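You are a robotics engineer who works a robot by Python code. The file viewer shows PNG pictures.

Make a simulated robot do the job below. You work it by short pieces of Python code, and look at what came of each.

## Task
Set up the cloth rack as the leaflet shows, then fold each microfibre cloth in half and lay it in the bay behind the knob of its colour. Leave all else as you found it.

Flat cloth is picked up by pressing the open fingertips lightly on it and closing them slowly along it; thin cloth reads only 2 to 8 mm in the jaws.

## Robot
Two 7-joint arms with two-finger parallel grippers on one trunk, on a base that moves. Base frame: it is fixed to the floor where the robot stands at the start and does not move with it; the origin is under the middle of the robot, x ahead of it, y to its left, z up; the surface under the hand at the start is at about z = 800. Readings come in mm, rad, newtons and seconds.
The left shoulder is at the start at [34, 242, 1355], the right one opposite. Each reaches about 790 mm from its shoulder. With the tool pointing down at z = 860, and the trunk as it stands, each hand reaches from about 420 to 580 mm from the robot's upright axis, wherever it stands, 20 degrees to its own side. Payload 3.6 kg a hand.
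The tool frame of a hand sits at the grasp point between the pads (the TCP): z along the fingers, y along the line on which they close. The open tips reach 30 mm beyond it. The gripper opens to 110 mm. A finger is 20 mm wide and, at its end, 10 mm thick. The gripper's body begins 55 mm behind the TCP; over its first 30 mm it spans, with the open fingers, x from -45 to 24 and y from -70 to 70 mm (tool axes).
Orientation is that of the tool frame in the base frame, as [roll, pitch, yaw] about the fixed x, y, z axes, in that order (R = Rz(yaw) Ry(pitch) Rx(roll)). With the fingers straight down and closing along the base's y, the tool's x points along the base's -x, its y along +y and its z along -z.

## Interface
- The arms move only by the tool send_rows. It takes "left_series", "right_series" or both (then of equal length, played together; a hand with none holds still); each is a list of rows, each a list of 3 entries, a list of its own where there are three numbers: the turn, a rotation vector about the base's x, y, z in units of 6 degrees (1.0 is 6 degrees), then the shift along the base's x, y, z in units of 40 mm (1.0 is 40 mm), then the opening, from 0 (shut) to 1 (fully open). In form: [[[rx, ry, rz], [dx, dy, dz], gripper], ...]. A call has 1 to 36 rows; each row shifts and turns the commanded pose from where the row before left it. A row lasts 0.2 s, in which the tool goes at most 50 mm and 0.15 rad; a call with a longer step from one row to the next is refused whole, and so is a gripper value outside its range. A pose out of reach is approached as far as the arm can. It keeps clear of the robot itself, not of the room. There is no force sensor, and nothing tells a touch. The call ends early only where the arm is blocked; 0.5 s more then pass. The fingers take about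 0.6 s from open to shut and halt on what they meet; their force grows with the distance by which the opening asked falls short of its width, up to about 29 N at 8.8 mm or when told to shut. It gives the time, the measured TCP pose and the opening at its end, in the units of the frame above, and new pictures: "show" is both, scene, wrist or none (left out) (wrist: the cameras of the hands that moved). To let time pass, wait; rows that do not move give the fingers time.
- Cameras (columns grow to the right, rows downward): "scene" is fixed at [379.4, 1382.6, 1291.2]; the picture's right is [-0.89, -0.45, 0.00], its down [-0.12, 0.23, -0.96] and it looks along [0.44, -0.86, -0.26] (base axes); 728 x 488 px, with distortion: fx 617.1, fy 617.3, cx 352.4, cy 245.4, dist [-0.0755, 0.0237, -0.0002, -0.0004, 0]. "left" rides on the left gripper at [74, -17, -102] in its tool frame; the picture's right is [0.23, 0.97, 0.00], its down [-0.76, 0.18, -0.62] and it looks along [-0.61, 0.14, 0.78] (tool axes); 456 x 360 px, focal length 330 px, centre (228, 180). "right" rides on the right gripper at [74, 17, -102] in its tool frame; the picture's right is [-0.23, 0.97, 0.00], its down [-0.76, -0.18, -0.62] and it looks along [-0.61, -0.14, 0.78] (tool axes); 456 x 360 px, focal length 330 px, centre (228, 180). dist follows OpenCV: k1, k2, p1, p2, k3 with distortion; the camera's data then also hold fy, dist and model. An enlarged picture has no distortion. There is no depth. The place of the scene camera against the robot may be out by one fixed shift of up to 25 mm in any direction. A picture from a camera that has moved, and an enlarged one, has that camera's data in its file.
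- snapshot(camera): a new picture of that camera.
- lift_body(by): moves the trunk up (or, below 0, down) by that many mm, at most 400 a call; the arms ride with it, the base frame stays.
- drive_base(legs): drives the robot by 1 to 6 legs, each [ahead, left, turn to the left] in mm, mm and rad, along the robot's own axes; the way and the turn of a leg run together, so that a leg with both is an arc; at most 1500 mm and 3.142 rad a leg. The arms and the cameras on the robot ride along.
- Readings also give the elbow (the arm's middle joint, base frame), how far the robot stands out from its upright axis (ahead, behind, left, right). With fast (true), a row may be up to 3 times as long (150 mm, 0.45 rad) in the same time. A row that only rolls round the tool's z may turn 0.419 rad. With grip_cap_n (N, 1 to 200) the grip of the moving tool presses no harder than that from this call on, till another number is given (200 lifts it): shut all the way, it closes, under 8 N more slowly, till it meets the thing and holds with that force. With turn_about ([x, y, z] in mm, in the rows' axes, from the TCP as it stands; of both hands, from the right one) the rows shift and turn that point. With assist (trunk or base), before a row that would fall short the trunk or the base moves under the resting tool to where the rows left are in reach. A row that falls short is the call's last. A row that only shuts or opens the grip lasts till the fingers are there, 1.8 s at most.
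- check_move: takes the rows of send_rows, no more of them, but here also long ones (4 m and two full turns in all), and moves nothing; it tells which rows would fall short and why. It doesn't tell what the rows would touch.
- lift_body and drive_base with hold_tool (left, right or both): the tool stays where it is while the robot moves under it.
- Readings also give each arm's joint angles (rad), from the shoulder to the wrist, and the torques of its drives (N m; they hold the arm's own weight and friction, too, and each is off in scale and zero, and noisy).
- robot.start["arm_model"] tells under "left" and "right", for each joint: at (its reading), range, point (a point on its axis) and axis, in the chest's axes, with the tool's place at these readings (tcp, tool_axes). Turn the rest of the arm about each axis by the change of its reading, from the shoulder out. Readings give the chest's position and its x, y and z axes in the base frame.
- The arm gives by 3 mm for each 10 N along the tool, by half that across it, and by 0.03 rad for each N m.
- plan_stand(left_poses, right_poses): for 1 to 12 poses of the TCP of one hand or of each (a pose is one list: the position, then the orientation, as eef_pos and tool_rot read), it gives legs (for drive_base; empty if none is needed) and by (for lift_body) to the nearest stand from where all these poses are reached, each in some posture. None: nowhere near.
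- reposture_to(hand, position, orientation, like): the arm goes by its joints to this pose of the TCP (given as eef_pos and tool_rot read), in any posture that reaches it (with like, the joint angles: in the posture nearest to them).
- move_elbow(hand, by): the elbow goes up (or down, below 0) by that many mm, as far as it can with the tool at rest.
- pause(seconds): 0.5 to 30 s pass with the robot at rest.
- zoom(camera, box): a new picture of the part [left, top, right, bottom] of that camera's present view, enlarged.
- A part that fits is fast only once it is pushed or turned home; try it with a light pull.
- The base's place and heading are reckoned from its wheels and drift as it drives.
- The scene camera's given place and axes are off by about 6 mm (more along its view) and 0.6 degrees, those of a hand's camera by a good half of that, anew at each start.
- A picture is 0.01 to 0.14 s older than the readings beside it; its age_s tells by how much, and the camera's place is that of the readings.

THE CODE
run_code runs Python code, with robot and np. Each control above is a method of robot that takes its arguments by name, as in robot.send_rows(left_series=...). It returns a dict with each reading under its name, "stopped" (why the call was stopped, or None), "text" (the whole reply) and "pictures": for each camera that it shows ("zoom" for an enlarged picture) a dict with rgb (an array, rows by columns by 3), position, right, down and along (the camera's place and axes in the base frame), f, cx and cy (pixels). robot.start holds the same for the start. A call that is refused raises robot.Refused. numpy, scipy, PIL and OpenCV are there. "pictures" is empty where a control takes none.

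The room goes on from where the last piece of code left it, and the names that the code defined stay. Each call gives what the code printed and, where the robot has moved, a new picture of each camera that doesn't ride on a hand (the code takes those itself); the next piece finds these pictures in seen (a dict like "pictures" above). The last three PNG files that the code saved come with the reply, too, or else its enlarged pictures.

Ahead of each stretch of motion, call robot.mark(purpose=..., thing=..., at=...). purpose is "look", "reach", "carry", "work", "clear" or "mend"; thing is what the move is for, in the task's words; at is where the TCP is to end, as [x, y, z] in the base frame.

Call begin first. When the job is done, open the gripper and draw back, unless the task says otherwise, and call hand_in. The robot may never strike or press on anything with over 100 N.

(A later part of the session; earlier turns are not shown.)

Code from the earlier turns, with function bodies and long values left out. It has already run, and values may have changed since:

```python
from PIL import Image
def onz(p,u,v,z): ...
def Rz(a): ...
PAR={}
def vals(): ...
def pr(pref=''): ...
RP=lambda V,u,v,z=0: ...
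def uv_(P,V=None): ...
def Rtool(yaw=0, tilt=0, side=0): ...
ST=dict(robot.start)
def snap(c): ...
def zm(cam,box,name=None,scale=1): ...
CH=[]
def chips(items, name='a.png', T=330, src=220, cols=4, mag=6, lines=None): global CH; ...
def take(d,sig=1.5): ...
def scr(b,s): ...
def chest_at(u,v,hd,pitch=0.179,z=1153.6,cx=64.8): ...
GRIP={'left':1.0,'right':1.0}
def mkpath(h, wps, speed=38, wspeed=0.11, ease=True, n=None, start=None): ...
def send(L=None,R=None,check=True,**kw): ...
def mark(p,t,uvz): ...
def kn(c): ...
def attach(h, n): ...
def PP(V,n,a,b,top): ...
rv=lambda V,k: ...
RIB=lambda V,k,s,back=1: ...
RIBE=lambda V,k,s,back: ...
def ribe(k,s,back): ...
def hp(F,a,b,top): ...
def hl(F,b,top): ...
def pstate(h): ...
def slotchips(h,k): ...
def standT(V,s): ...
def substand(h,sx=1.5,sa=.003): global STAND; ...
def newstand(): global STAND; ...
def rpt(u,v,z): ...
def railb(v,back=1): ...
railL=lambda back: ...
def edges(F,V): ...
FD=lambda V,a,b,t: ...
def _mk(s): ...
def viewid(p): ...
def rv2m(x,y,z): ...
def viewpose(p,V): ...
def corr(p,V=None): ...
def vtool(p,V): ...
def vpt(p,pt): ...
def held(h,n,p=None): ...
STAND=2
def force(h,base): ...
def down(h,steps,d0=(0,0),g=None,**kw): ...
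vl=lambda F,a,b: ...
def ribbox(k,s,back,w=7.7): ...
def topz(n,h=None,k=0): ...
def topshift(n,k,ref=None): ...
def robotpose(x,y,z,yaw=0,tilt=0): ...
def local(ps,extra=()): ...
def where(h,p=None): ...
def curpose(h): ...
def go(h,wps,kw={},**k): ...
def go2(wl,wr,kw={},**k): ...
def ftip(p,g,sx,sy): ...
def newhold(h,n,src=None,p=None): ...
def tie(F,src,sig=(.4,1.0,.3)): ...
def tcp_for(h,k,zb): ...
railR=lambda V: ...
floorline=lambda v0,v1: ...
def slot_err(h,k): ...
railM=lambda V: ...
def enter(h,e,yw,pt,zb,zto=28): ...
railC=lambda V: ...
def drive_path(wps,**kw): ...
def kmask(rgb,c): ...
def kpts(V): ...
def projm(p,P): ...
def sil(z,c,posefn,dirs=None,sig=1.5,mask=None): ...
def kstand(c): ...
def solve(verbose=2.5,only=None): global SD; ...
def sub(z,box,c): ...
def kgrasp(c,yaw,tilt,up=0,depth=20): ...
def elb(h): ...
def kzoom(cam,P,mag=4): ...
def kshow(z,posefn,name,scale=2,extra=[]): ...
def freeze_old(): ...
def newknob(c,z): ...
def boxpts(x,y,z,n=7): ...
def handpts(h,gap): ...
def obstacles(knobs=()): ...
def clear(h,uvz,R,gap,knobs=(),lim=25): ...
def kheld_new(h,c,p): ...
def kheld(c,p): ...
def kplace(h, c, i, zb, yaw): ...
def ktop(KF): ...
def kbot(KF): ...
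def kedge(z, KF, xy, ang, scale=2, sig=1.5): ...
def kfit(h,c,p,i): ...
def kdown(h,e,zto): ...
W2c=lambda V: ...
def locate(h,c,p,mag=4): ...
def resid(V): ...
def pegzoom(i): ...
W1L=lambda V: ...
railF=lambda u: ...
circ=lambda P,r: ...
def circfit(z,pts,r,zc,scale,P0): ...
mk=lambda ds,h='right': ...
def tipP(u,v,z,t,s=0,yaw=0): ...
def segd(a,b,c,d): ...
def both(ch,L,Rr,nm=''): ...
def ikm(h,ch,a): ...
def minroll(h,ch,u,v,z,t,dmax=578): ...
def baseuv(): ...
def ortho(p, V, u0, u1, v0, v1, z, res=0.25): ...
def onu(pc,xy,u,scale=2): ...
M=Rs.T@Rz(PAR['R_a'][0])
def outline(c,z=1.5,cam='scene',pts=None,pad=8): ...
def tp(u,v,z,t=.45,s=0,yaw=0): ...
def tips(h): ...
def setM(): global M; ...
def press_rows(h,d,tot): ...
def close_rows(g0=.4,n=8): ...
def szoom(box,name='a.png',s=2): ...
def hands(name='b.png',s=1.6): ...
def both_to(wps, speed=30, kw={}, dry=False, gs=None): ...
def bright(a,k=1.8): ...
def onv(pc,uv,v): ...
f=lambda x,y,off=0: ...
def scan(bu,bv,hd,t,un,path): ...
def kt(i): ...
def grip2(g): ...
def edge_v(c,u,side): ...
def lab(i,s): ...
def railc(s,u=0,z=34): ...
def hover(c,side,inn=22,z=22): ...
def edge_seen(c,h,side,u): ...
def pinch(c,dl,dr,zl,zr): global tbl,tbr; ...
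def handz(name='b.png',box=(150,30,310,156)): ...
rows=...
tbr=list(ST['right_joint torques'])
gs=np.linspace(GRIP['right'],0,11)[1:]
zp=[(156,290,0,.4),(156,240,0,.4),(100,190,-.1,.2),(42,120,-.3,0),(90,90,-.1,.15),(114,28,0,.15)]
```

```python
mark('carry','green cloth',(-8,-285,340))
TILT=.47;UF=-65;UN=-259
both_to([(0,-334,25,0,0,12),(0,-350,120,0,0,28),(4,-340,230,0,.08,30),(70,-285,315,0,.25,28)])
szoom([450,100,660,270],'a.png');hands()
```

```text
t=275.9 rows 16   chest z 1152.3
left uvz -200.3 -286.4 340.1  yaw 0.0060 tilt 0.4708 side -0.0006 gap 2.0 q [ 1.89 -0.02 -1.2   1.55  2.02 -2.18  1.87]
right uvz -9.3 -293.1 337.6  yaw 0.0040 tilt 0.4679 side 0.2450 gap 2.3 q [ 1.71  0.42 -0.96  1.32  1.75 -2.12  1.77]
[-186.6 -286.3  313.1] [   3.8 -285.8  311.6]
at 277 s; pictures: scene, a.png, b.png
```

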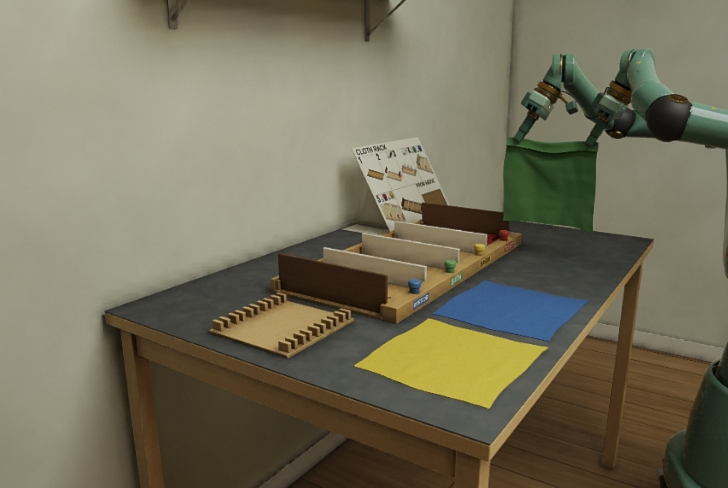

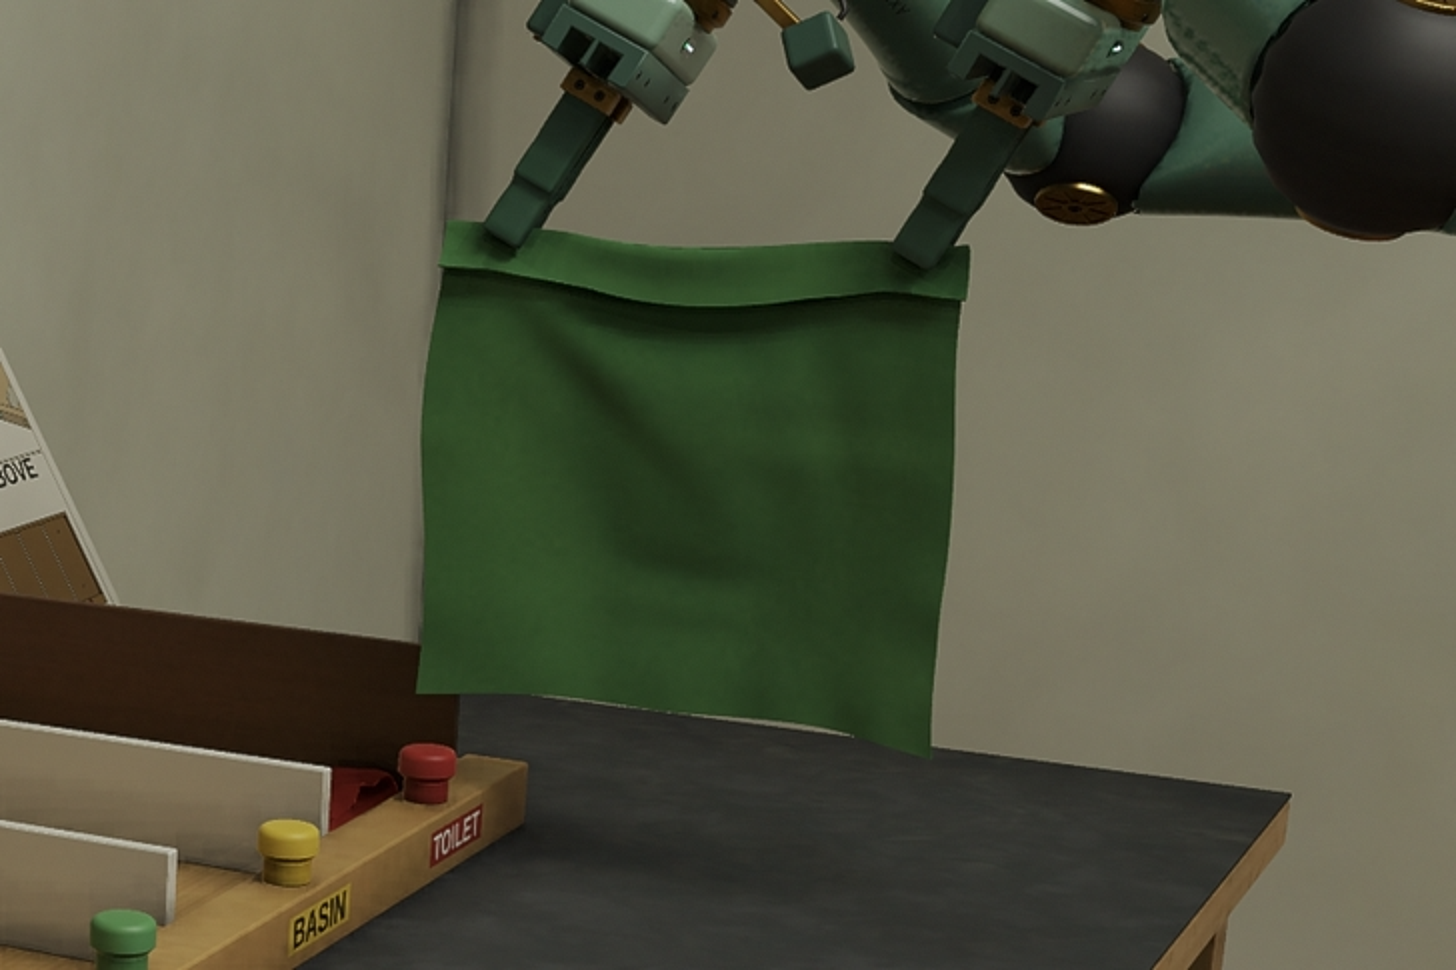

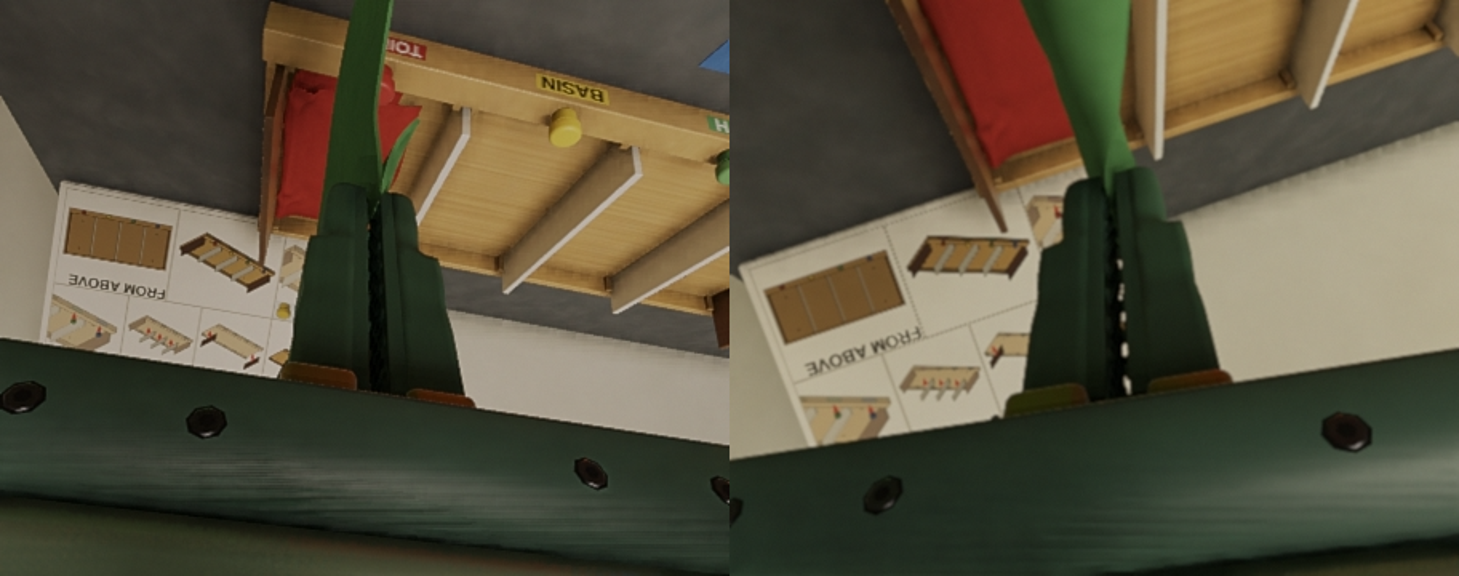

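```python
V=vals();cz=corr(zm('scene',[450,100,660,270]))
s2=lambda x,y:((x+.5)/2-.5,(y+.5)/2-.5)
for nm,xy,v in(('bot far',(417,693),-286),('bot mid',(680,712),-286),('bot near',(931,757),-286),('ridge far',(447,222),-286),('ridge mid',(700,247),-286),('ridge near',(969,246),-286),('hem far',(440,265),-277),('hem mid',(700,307),-277),('hem near',(967,300),-277),('fing far',(514,249),-279),('fing near',(925,267),-279)):
    print(nm,onv(cz,s2(*xy),v))
mark('carry','green cloth',(170,136,340))
r=drive_path([(-510,28,.4)]);print(baseuv(),tips('left'),tips('right'));setM()
freeze_old()
chips([('left','rib2+',ribe(2,1,1)),('left','rib1-',ribe(1,-1,1)),('left','rib0-',ribe(0,-1,1)),('left','rib3+',ribe(3,1,1)),('right','rib2+',ribe(2,1,1)),('right','rib1+',ribe(1,1,1)),('right','rib0-',ribe(0,-1,1)),('left','scrB',scr(1,1))],'a.png',T=330,src=300,mag=4)
hands()
```

```text
bot far [  34.9 -286.    81.2]
bot mid [ -98.  -286.    88.9]
bot near [-215.9 -286.    82.9]
ridge far [  34.2 -286.   317.5]
ridge mid [ -89.6 -286.   312.1]
ridge near [-209.8 -286.   319.1]
hem far [  33.  -277.   297.6]
hem mid [ -94.6 -277.   285.4]
hem near [-213.3 -277.   296.1]
fing far [  -2.7 -279.   307.1]
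fing near [-193.4 -279.   309.4]
[[328.29 318.25   0.  ]] goal 280.2303815599904 52.86638625446212 0.2862260231510011
t 282.9 stopped None
left [771.2, 115.8, 1139.4] [-3.141, 0.47, 3.046] gap 2.0 q [1.888, -0.019, -1.201, 1.552, 2.021, -2.175, 1.866] elbow [590.8, 376.2, 1201.6]
right [961.9, 89.1, 1135.5] [2.901, 0.469, 3.049] gap 2.3 q [1.71, 0.422, -0.962, 1.323, 1.754, -2.119, 1.77] elbow [742.8, -159.1, 1153.7]
base [280.2, 60.8, 0.295] chest [340.3, 80.2, 1151.6] [0.9403, 0.2883, -0.1808] out [688.0, 320.0, 302.0, 427.0] [-266.0, 497.0]
[]
[-510.93   35.88    0.41] [-16.2 145.9 312.9] [176.7 149.5 311. ]
at 284 s; pictures: scene, a.png, b.png
```

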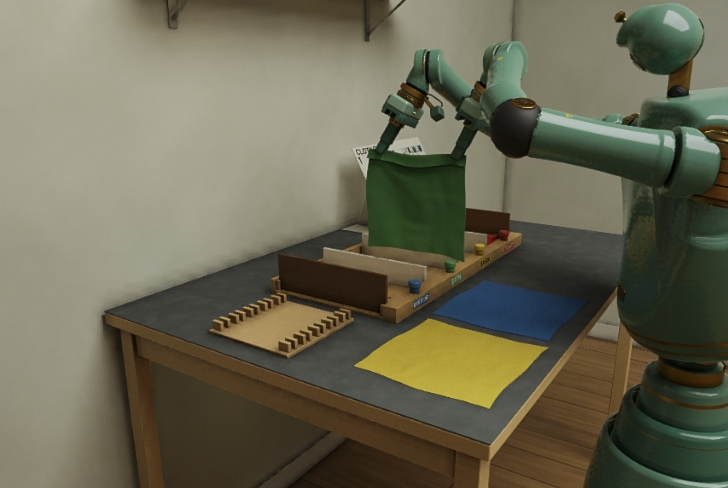

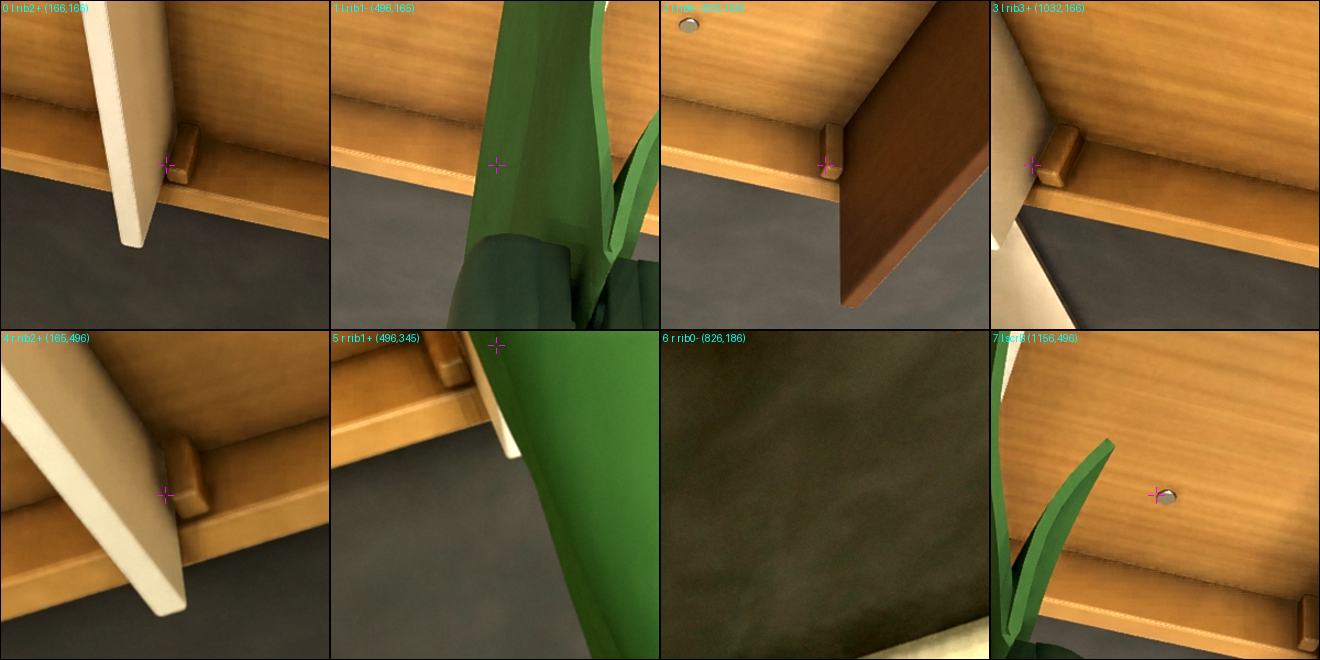

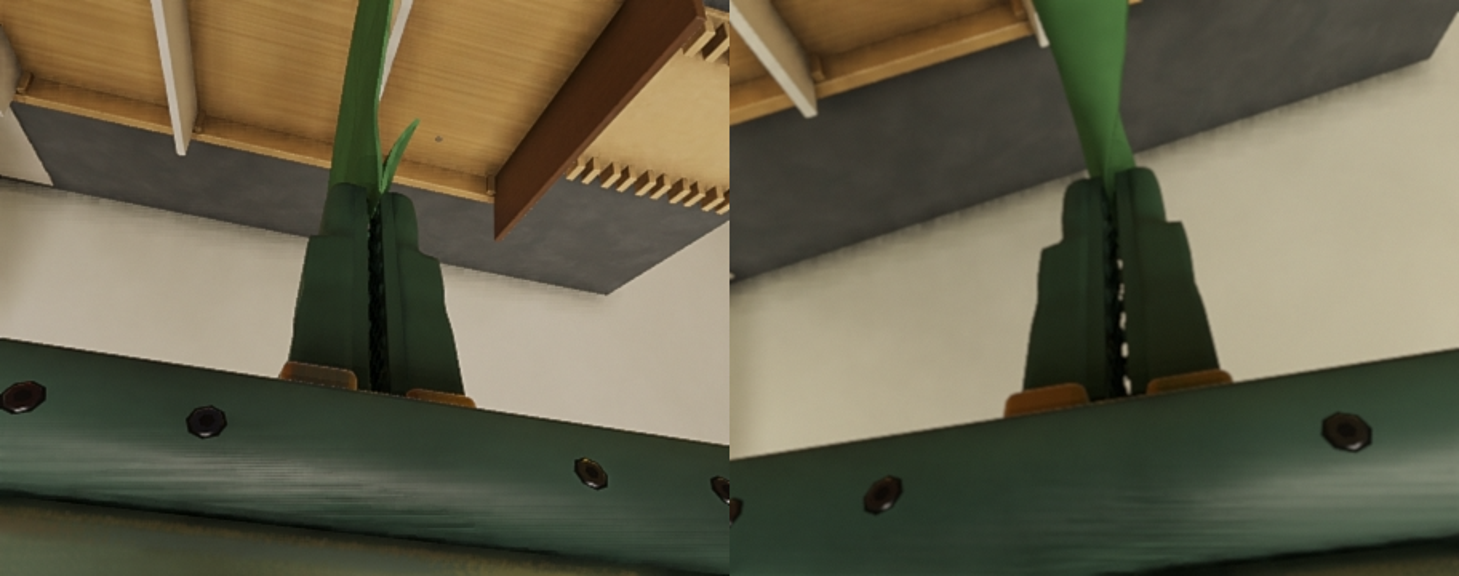

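```python
take({0:(180,166),2:(832,167),3:(1050,170),4:(194,494),7:(1166,496)},sig=3)
solve(9,only=local([CH[0]['z'],CH[4]['z']]));pr('s%d_'%STAND);print(baseuv(),tips('left'),tips('right'));setM()
TILT=.5;DU=81-UN
def zpath(ve,A,du):
    # ve: where the lower edge is to lie; A=+1: edges on the left. rolls: the hand on the far side of the sweep leans out
    x=lambda d:ve-A*d
    if A>0: rl=[(0,.36),(0,.4),(0,.36),(-.08,.25),(-.22,.08),(-.3,0),(-.28,0),(-.12,.12),(.05,.25),(.12,.35)]
    pts=[(du-25,x(-4),300),(du,x(-8),262),(du,x(2),236),(du,x(35),212),(du,x(80),168),(du,x(108),132),(du,x(102),118),(du,x(66),104),(du,x(30),72),(du,x(12),44)]
    return [(*p,*r) for p,r in zip(pts,rl)]
zp=zpath(147,1,DU);both_to(zp,dry=True)
for w in zp[-3:]+[(DU,147-24,22,.12,.3)]:
  for h,u,s in(('left',UN+DU,w[3]),('right',UF+DU,w[4])):
    R=Rtool(0,.5,s);tcp=np.array([u,w[1],w[2]])-30*(Rz(-PAR['R_a'][0])@R)[:,2];print(w[1:3],h,s,clear(h,tcp,R,16,knobs=(0,1),lim=22))
```

```text
rms 0.697
s9_x=1.9±0.9; s9_y=-2.8±3.8; s9_a=-0.0195±0.0043
[-511.74   33.35    0.41] [-16.7 141.8 312.9] [176.3 145.1 310.9]
17 every row is in reach
(81, 104) left -0.12 []
(81, 104) right 0.12 []
(117, 72) left 0.05 []
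(117, 72) right 0.25 []
(135, 44) left 0.12 ['fingers-panel1 12']
(135, 44) right 0.35 ['fingers-panel1 16']
(123, 22) left 0.12 ['body-knob1 21', 'fingers-table 15', 'fingers-floor 7', 'fingers-knob1 16']
(123, 22) right 0.3 ['fingers-table 13', 'fingers-floor 5']
at 284 s; pictures: scene
```

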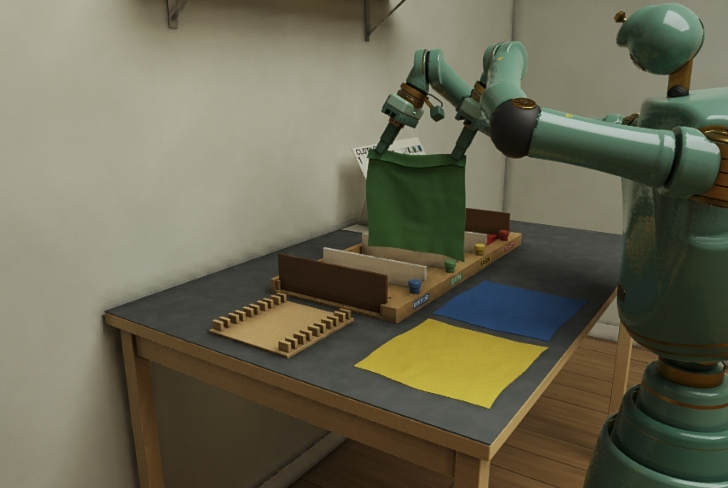

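```python
mark('work','green cloth',(260,40,158))
p1=[(DU-25,146,300,0,.34,26),(DU,151,262,0,.38,20),(DU,143,236,0,.35,16),(DU,112,212,-.08,.25,20),(DU,67,168,-.22,.08,22),(DU,40,134,-.3,0,20)]
both_to(p1)
szoom([340,170,520,310],'a.png');hands()
```

```text
t=287.9 rows 16   chest z 1151.7
left uvz 66.8 49.1 160.8  yaw 0.0048 tilt 0.5008 side -0.3049 gap 2.0 q [ 1.43 -0.28 -1.2   1.08  1.35 -1.47  1.19]
right uvz 260.6 39.3 160.1  yaw 0.0007 tilt 0.4986 side 0.0005 gap 2.3 q [ 1.44  0.48 -0.98  1.07  1.28 -1.76  1.37]
[ 80.6  40.2 135.7] [274.9  39.3 133.7]
at 288 s; pictures: scene, a.png, b.png
```

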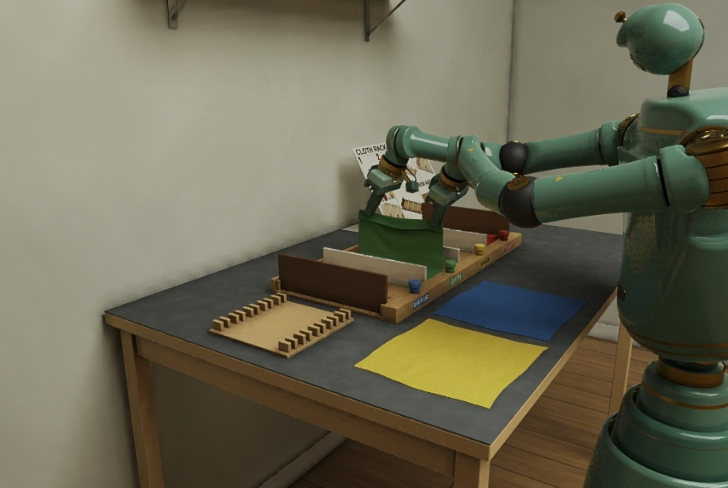

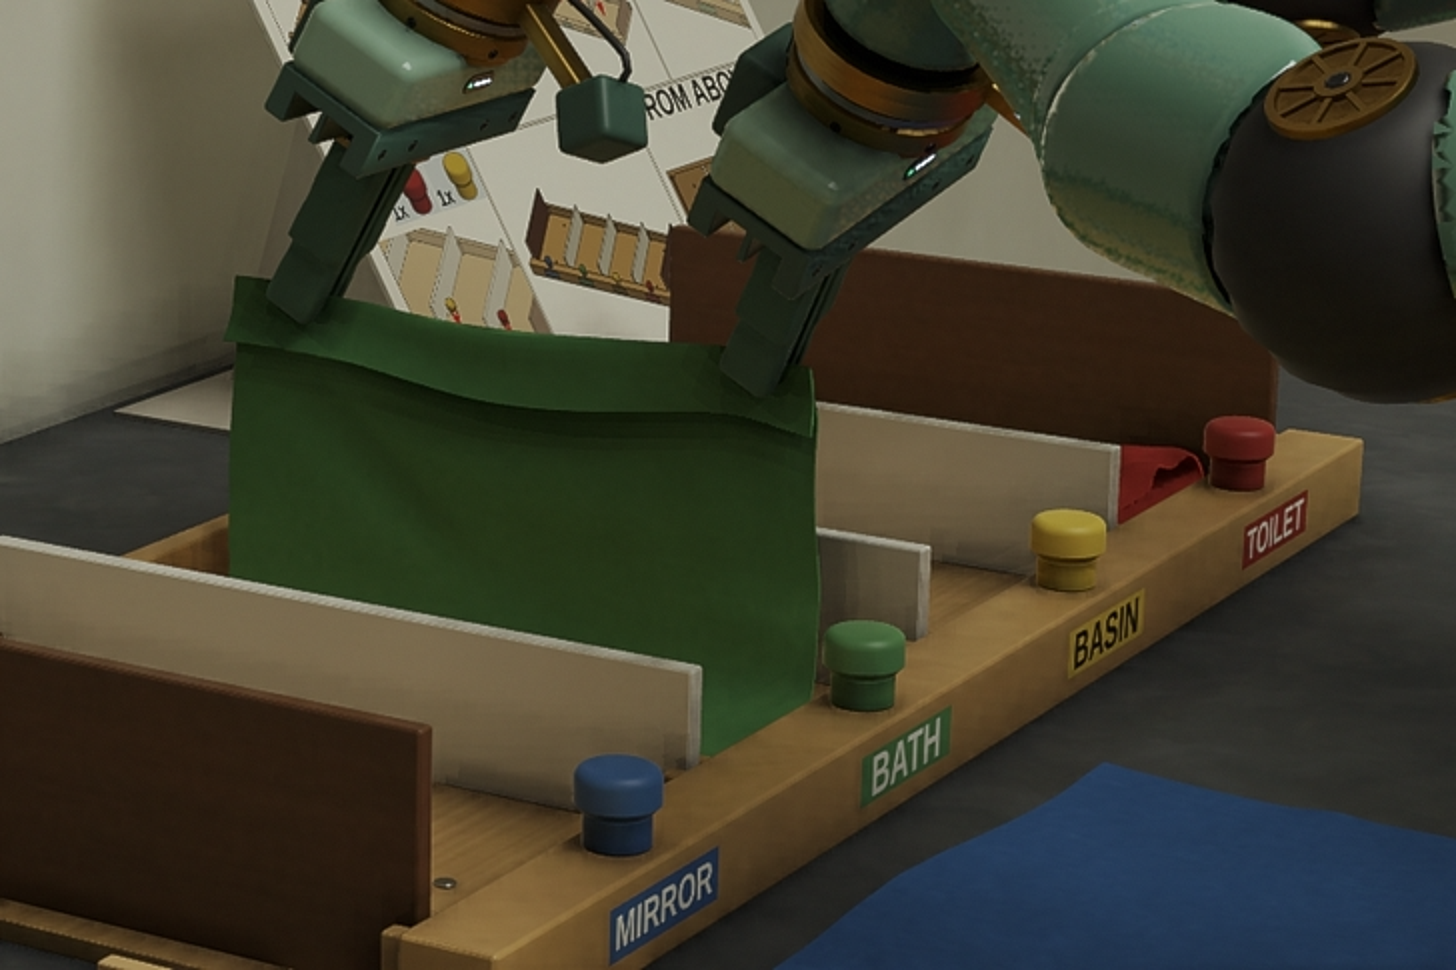

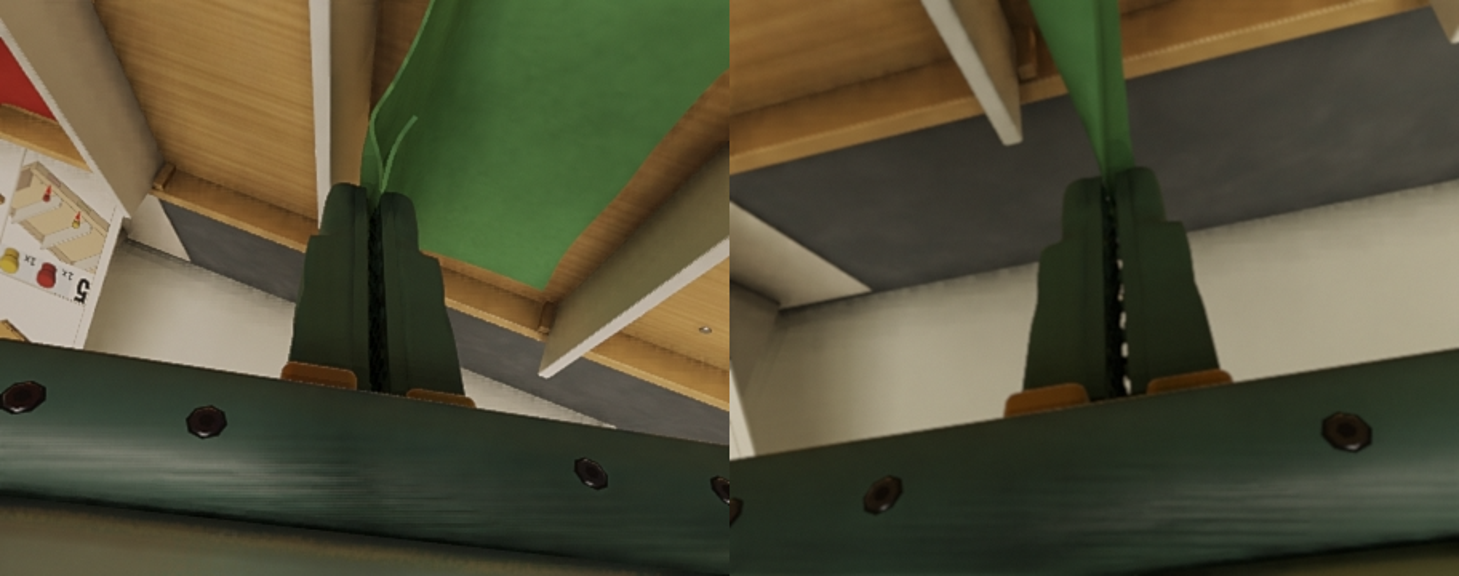

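```python
def hp(h,pts,z=10):
    V=vals();p=corr(snap(h))
    for xy in pts:print(h,xy,uv_(onz(p,(xy[0]+.5)/1.6-.5-(456 if h=='right' else 0),(xy[1]+.5)/1.6-.5,V['zt']+z)).round())
hp('left',[(543,290),(556,265),(578,240),(640,178),(680,128),(728,72),(480,270)])
```

```text
left (543, 290) [301. 148.]
left (556, 265) [264. 143.]
left (578, 240) [229. 143.]
left (640, 178) [162. 146.]
left (680, 128) [126. 145.]
left (728, 72) [ 94. 144.]
left (480, 270) [306. 100.]
at 288 s; pictures: none, as the robot has not moved
```

```python
mark('work','green cloth',(260,112,48))
both_to([(DU,45,119,-.27,0,16),(DU,78,103,-.12,.12,20),(DU,112,76,.05,.25,20),(DU,133,42,.14,.35,16)])
szoom([340,190,500,297],'a.png');hands()
```

```text
t=290.4 rows 10   chest z 1151.9
left uvz 66.3 126.8 66.5  yaw -0.0053 tilt 0.4969 side 0.1493 gap 2.2 q [ 1.36 -0.28 -1.42  0.99  1.13 -1.62  1.39]
right uvz 261.0 123.8 67.2  yaw -0.0067 tilt 0.5044 side 0.3479 gap 2.3 q [ 1.3   0.35 -0.95  0.85  1.2  -1.17  1.02]
[ 80.5 131.2  40.4] [274.7 133.9  42.5]
at 290 s; pictures: scene, a.png, b.png
```

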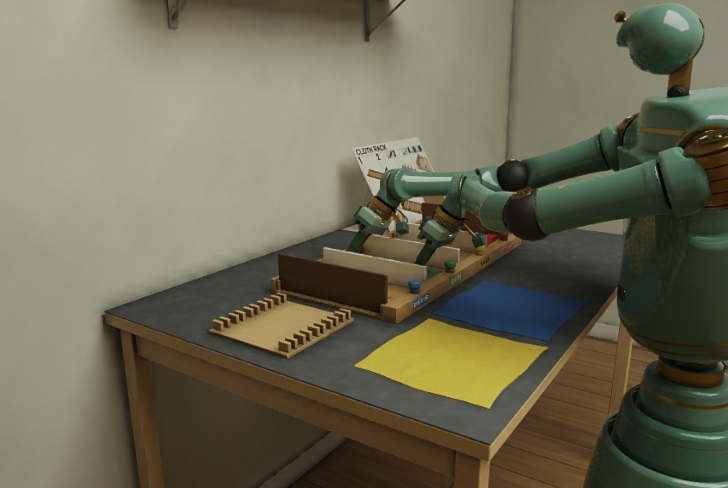

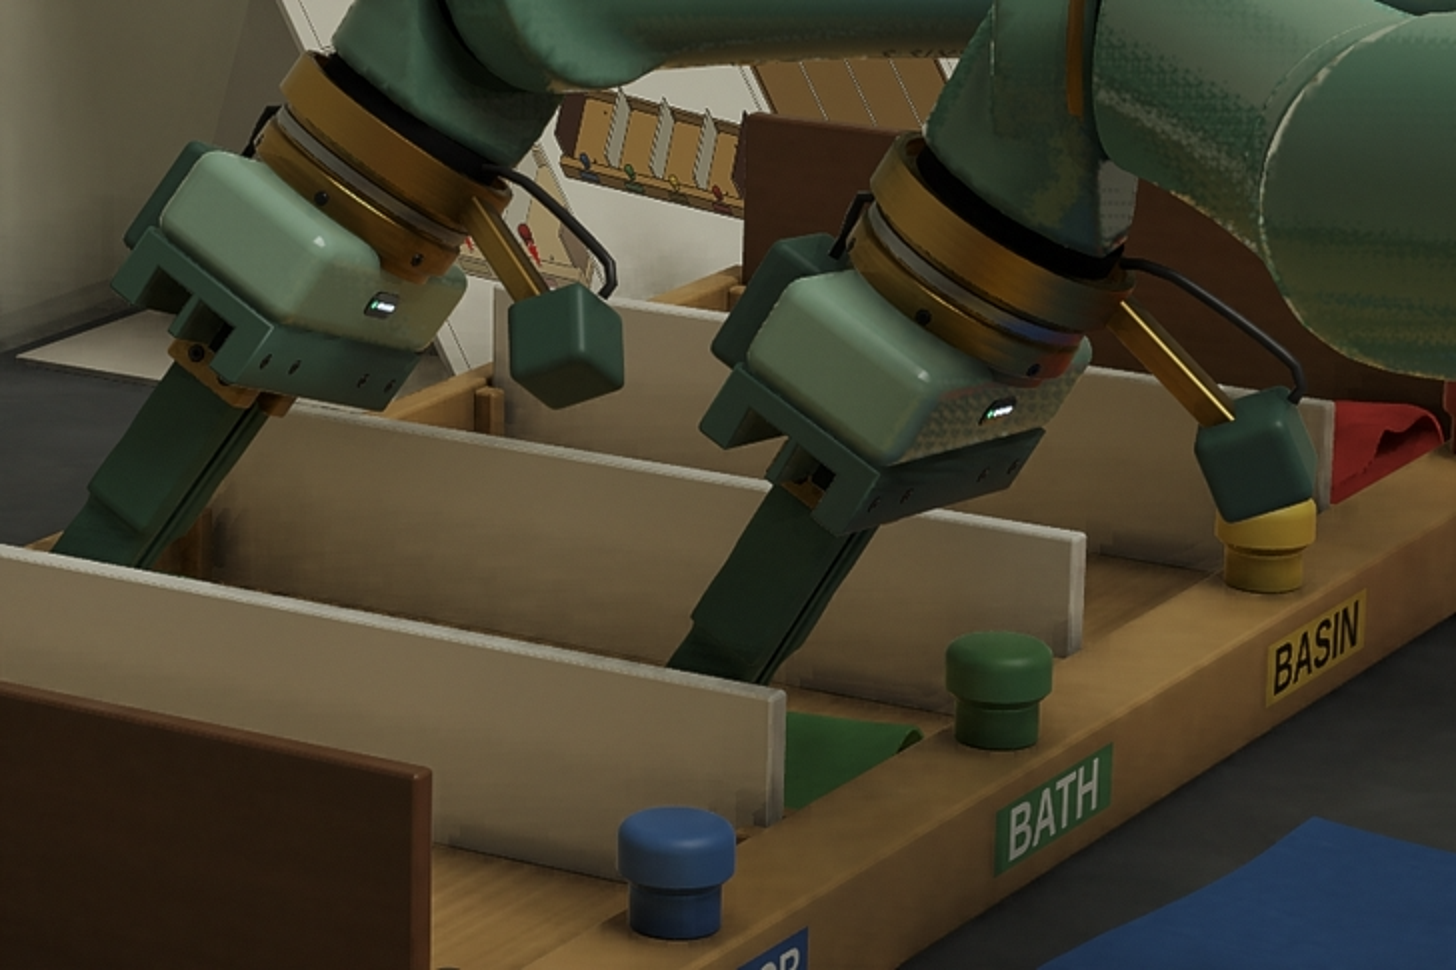

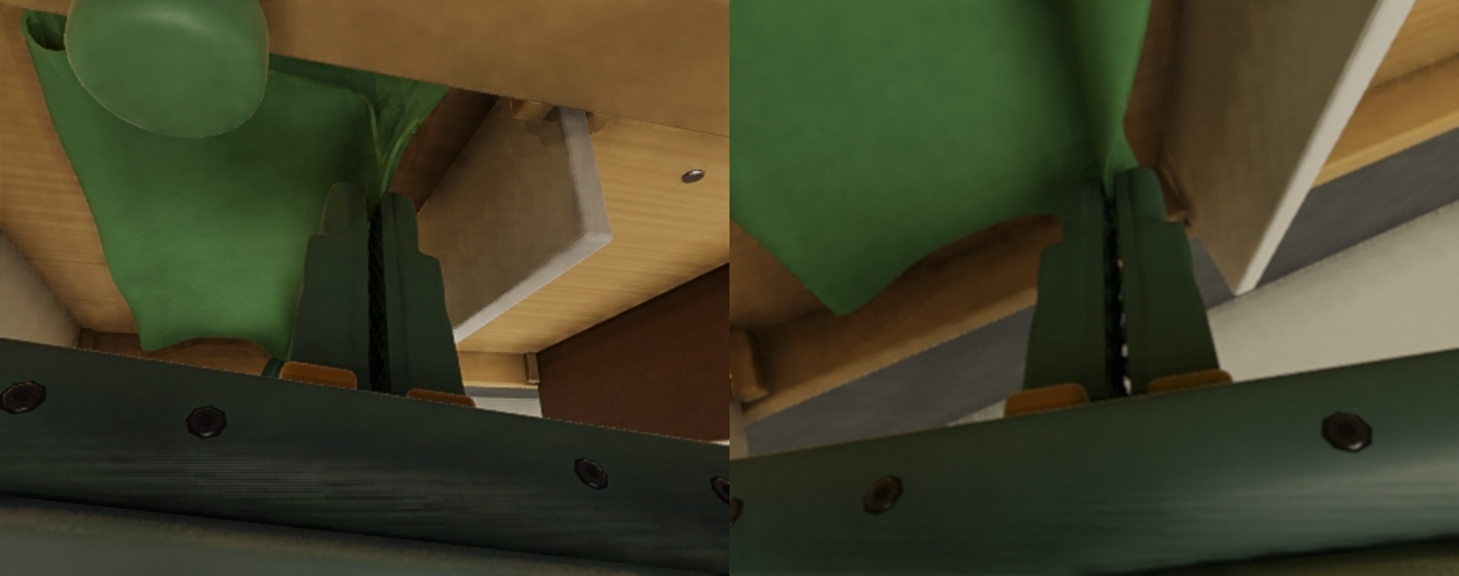

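```python
both_to([(DU,132,32,.14,.35,8),(DU,120,23,.1,.32,8)])
mark('clear','green cloth',(100,110,215))
grip2(.17)
hands('a.png')
TILT=.45
wl=[(*tp(UN+DU-6,121,60,.5,.08),.17,18),(*tp(30,118,140,.48,0),.3),(*tp(-80,112,190,.42),.39)]
wr=[(*tp(UF+DU-6,121,60,.5,.28),.17,18),(*tp(224,118,140,.48,.15),.3),(*tp(114,112,190,.45),.39)]
go2(wl,wr,speed=36)
V=vals();pl=snap('left');hands('b.png')
z=kzoom('left',RP(V,150,86,10),2);Image.fromarray(bright(z['rgb'],1.5)).resize((912,720),Image.BICUBIC).save('c.png')
```

```text
t=292.1 rows 6   chest z 1151.9
left uvz 67.6 116.9 50.1  yaw 0.0027 tilt 0.5029 side 0.0983 gap 2.2 q [ 1.33 -0.29 -1.42  0.96  1.09 -1.53  1.35]
right uvz 262.0 110.5 48.7  yaw -0.0013 tilt 0.4992 side 0.3330 gap 2.3 q [ 1.27  0.36 -0.95  0.83  1.19 -1.14  0.98]
[ 82.  119.9  23.9] [275.6 120.3  23.8]
t=293.3 rows 1   chest z 1151.9
left uvz 67.9 117.4 50.0  yaw 0.0029 tilt 0.5021 side 0.0980 gap 19.0 q [ 1.33 -0.29 -1.42  0.95  1.09 -1.53  1.35]
right uvz 260.8 108.6 47.8  yaw 0.0034 tilt 0.5029 side 0.3248 gap 19.1 q [ 1.27  0.36 -0.96  0.83  1.19 -1.14  0.99]
t=296.6 rows 11   chest z 1151.1
left uvz -91.4 113.2 220.2  yaw -0.0046 tilt 0.4225 side -0.0014 gap 43.3 q [ 1.65  0.   -1.35  1.86  1.86 -2.15  2.09]
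right uvz 100.7 112.4 216.8  yaw -0.0023 tilt 0.4475 side 0.0022 gap 43.0 q [ 1.55  0.51 -1.16  1.66  1.8  -2.31  2.21]
at 297 s; pictures: scene, a.png, b.png, c.png
```

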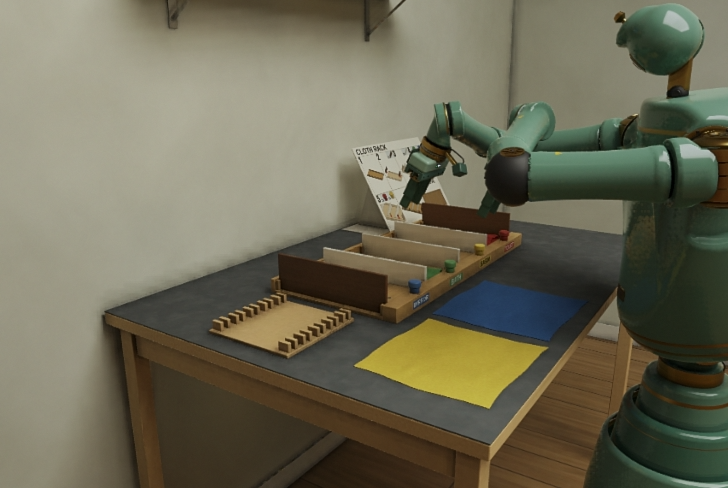

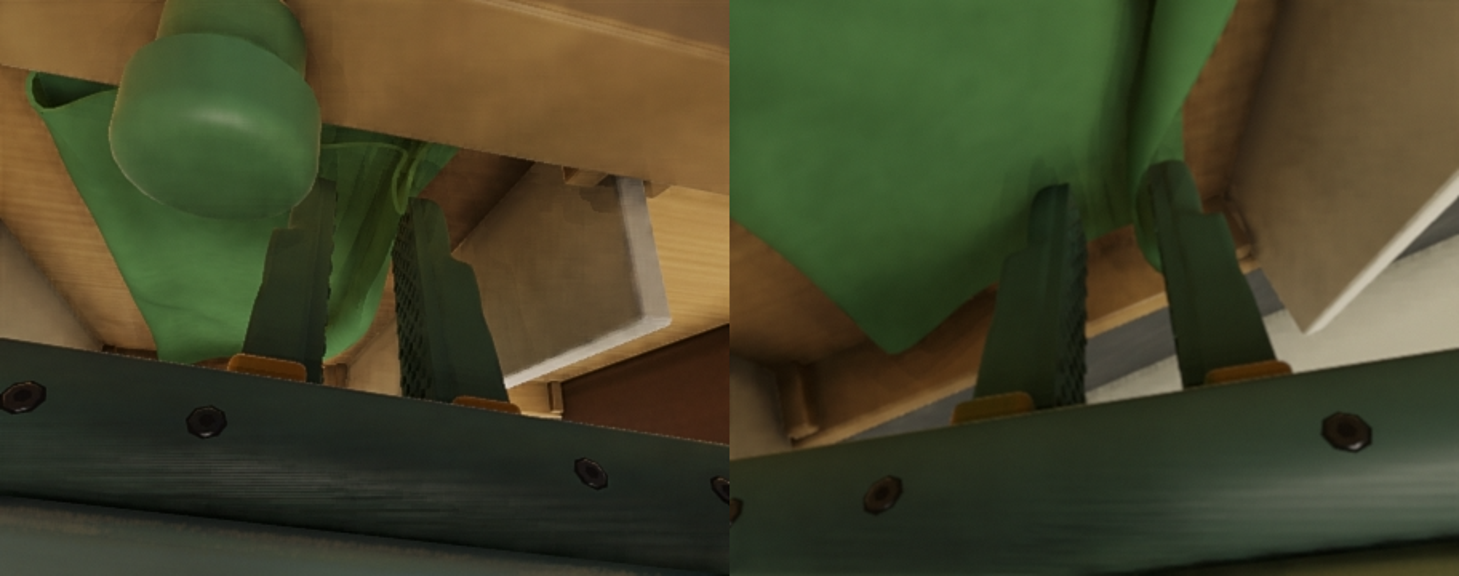

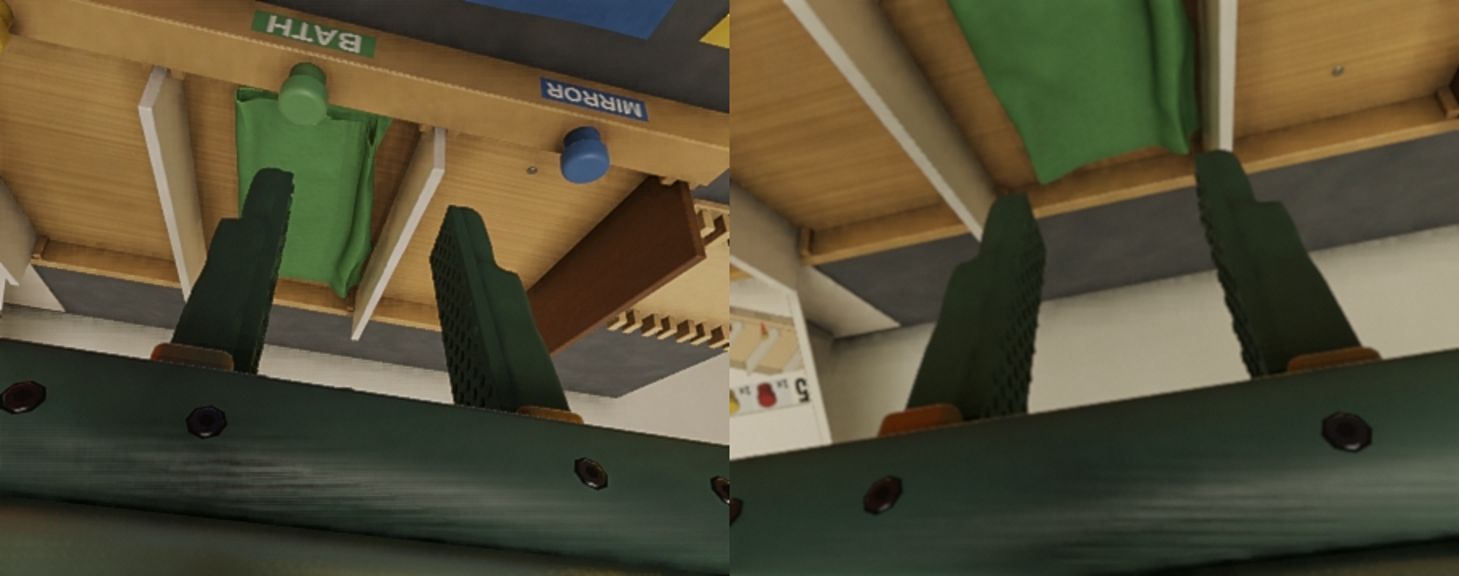

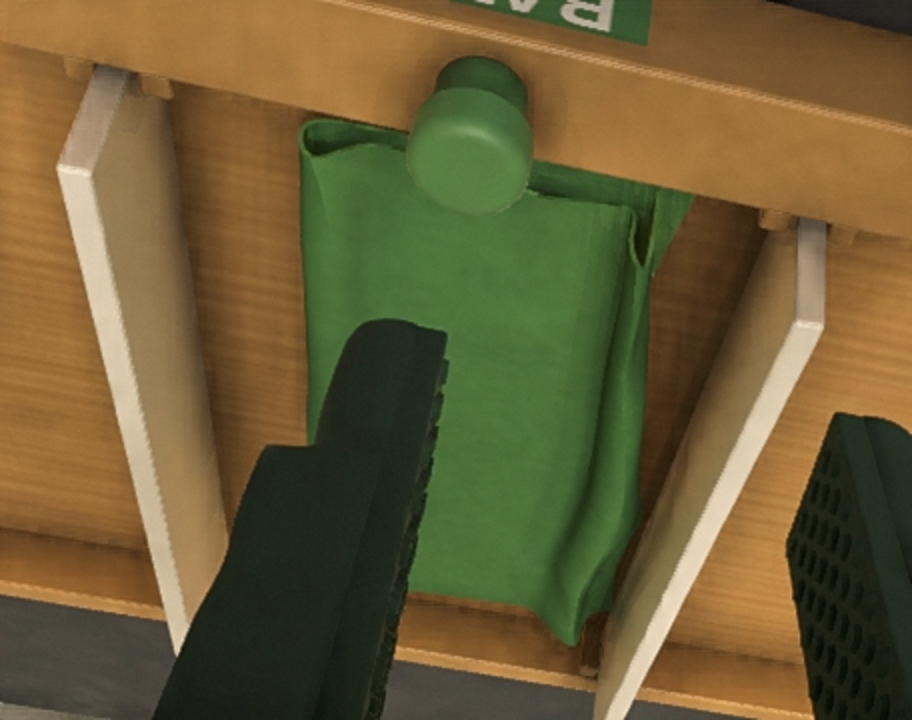

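```python
V=vals()
z1=kzoom('left',RP(V,70,135,20),5);z2=kzoom('right',RP(V,290,135,20),4)
Image.fromarray(bright(np.hstack([z1['rgb'],z2['rgb']]),1.6)).resize((1460,576),Image.BICUBIC).save('a.png')
zc=corr(z)
for nm,xy,zz in(('crease near',(301,150),15),('crease mid',(305,400),15),('ridge top near',(641,264),30),('main foot',(628,208),12),('hem corner',(657,192),11),('bottom edge',(693,198),10),('bottom edge',(655,275),10),('hem mid',(640,520),10),('ridge far',(572,645),30),('far corner',(610,607),11),('foot far',(530,607),12),('top near edge',(540,193),12)):
    print(nm,uv_(onz(zc,*s2(*xy),V['zt']+zz)).round())
hp('right',[(1043,183),(1005,110),(950,5)],15)
```

```text
crease near [66. 38.]
crease mid [181.  37.]
ridge top near [ 66. 132.]
main foot [ 65. 127.]
hem corner [ 58. 133.]
bottom edge [ 58. 143.]
bottom edge [ 91. 140.]
hem mid [225. 164.]
ridge far [302. 152.]
far corner [297. 166.]
foot far [308. 133.]
top near edge [ 66. 102.]
right (1043, 183) [317.  41.]
right (1005, 110) [237.  40.]
right (950, 5) [160.  39.]
at 297 s; pictures: a.png
```

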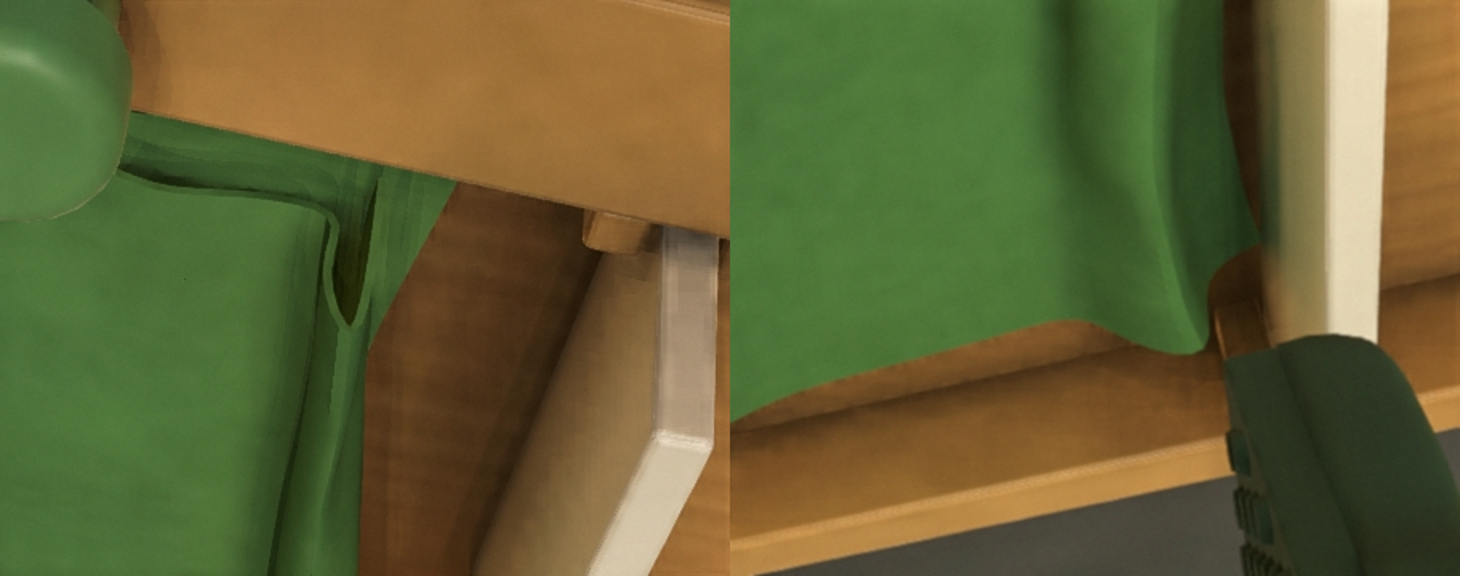

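```python
ch=chest_at(*baseuv())
for h,u,t,s in(('left',98,.5,-.22),('left',98,.5,-.3),('right',265,.5,0),('right',265,.45,0)):
  for v in(68,38):
    R=Rtool(0,t,s);tcp=np.array([u,v,16])-30*(Rz(-PAR['R_a'][0])@R)[:,2];q,e,d,pts,P=ikm(h,ch,(u,v,16,t,s))
    print(h,t,s,v,'d%.0f e%.1f q2 %.2f'%(d,e,q[1]),[c for c in clear(h,tcp,R,0,knobs=(0,1),lim=22) if 'floor' not in c and 'table' not in c])
wl=[(*tp(60,85,110,.48,-.12),0),(*tp(98,68,30,.5,-.22),0,22)];wr=[(*tp(240,85,110,.48,0),0),(*tp(268,68,28,.5,0),0,22)]
sl,sr=curpose('left'),curpose('right')
wl2=wl+[(*tp(98,68,16,.5,-.22),0),(*tp(98,38,16,.5,-.3),0)];wr2=wr+[(*tp(268,68,14,.5,0),0),(*tp(268,38,14,.5,0),0)]
print(robot.check_move(left_series=mkpath('left',wl2,n=16,start=sl),right_series=mkpath('right',wr2,n=16,start=sr))['text'])
```

```text
left 0.5 -0.22 68 d572 e7.7 q2 -0.25 ['body-panel1 18', 'body-knob1 17']
left 0.5 -0.22 38 d582 e26.0 q2 -0.25 ['body-panel2 22', 'body-knob1 14']
left 0.5 -0.3 68 d570 e0.3 q2 -0.25 ['body-panel1 11', 'body-knob1 16']
left 0.5 -0.3 38 d579 e17.8 q2 -0.25 ['body-knob1 14']
right 0.5 0 68 d564 e0.0 q2 0.39 ['body-panel2 14']
right 0.5 0 38 d553 e0.0 q2 0.48 ['body-panel2 14', 'fingers-panel2 17']
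right 0.45 0 68 d572 e0.0 q2 0.36 ['body-panel2 17']
right 0.45 0 38 d561 e0.0 q2 0.46 ['body-panel2 17', 'fingers-panel2 18']
every row is in reach
at 297 s; pictures: scene
```

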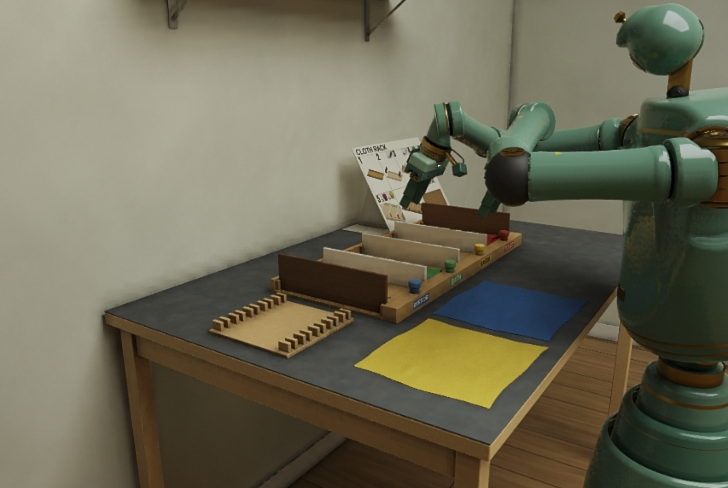

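```python
mark('mend','green cloth',(254,42,41))
wl=[(*tp(55,88,110,.48,-.12),0),(*tp(91,71,28,.5,-.24),0,22)];wr=[(*tp(240,88,110,.48,0),0),(*tp(268,71,26,.48,0),0,22)]
go2(wl,wr,speed=36);setM()
tbl,tbr=list(ST['left_joint torques']),list(ST['right_joint torques']);print(tips('left'),tips('right'))
send(mk([(0,0,-6),(0,0,-4),(0,0,-2)],'left'),mk([(0,0,-6),(0,0,-4),(0,0,-2)],'right'));force('left',tbl);force('right',tbr);print(tips('left'),tips('right'))
hands('a.png')
```

```text
t=299.3 rows 11   chest z 1154.1
left uvz 76.3 78.9 52.4  yaw 0.0015 tilt 0.4990 side -0.2419 gap 0.0 q [ 1.25 -0.27 -1.25  0.93  1.14 -1.27  1.02]
right uvz 253.9 72.9 51.9  yaw -0.0053 tilt 0.4823 side -0.0013 gap 0.0 q [ 1.33  0.35 -1.07  0.85  1.11 -1.46  1.31]
[90.3 71.7 26.8] [267.8  72.8  25.3]
t=300.1 rows 3   chest z 1153.0
left uvz 77.0 77.7 43.2  yaw 0.0015 tilt 0.5025 side -0.2406 gap 0.0 q [ 1.24 -0.28 -1.26  0.9   1.12 -1.24  1.  ]
right uvz 252.8 72.7 43.4  yaw -0.0055 tilt 0.4831 side 0.0012 gap 0.0 q [ 1.32  0.34 -1.08  0.83  1.09 -1.43  1.3 ]
   push (u,v,z) N [-1.2 -1.  -4.7] dtau [-2.68  0.03 -1.1  -0.98  0.37 -0.29 -0.02]
   push (u,v,z) N [-0.1  1.4 -5.4] dtau [-3.26 -1.47 -1.45 -0.51  0.41  0.05 -0.03]
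[91.  70.5 17.6] [266.7  72.6  16.9]
at 300 s; pictures: scene, a.png
```

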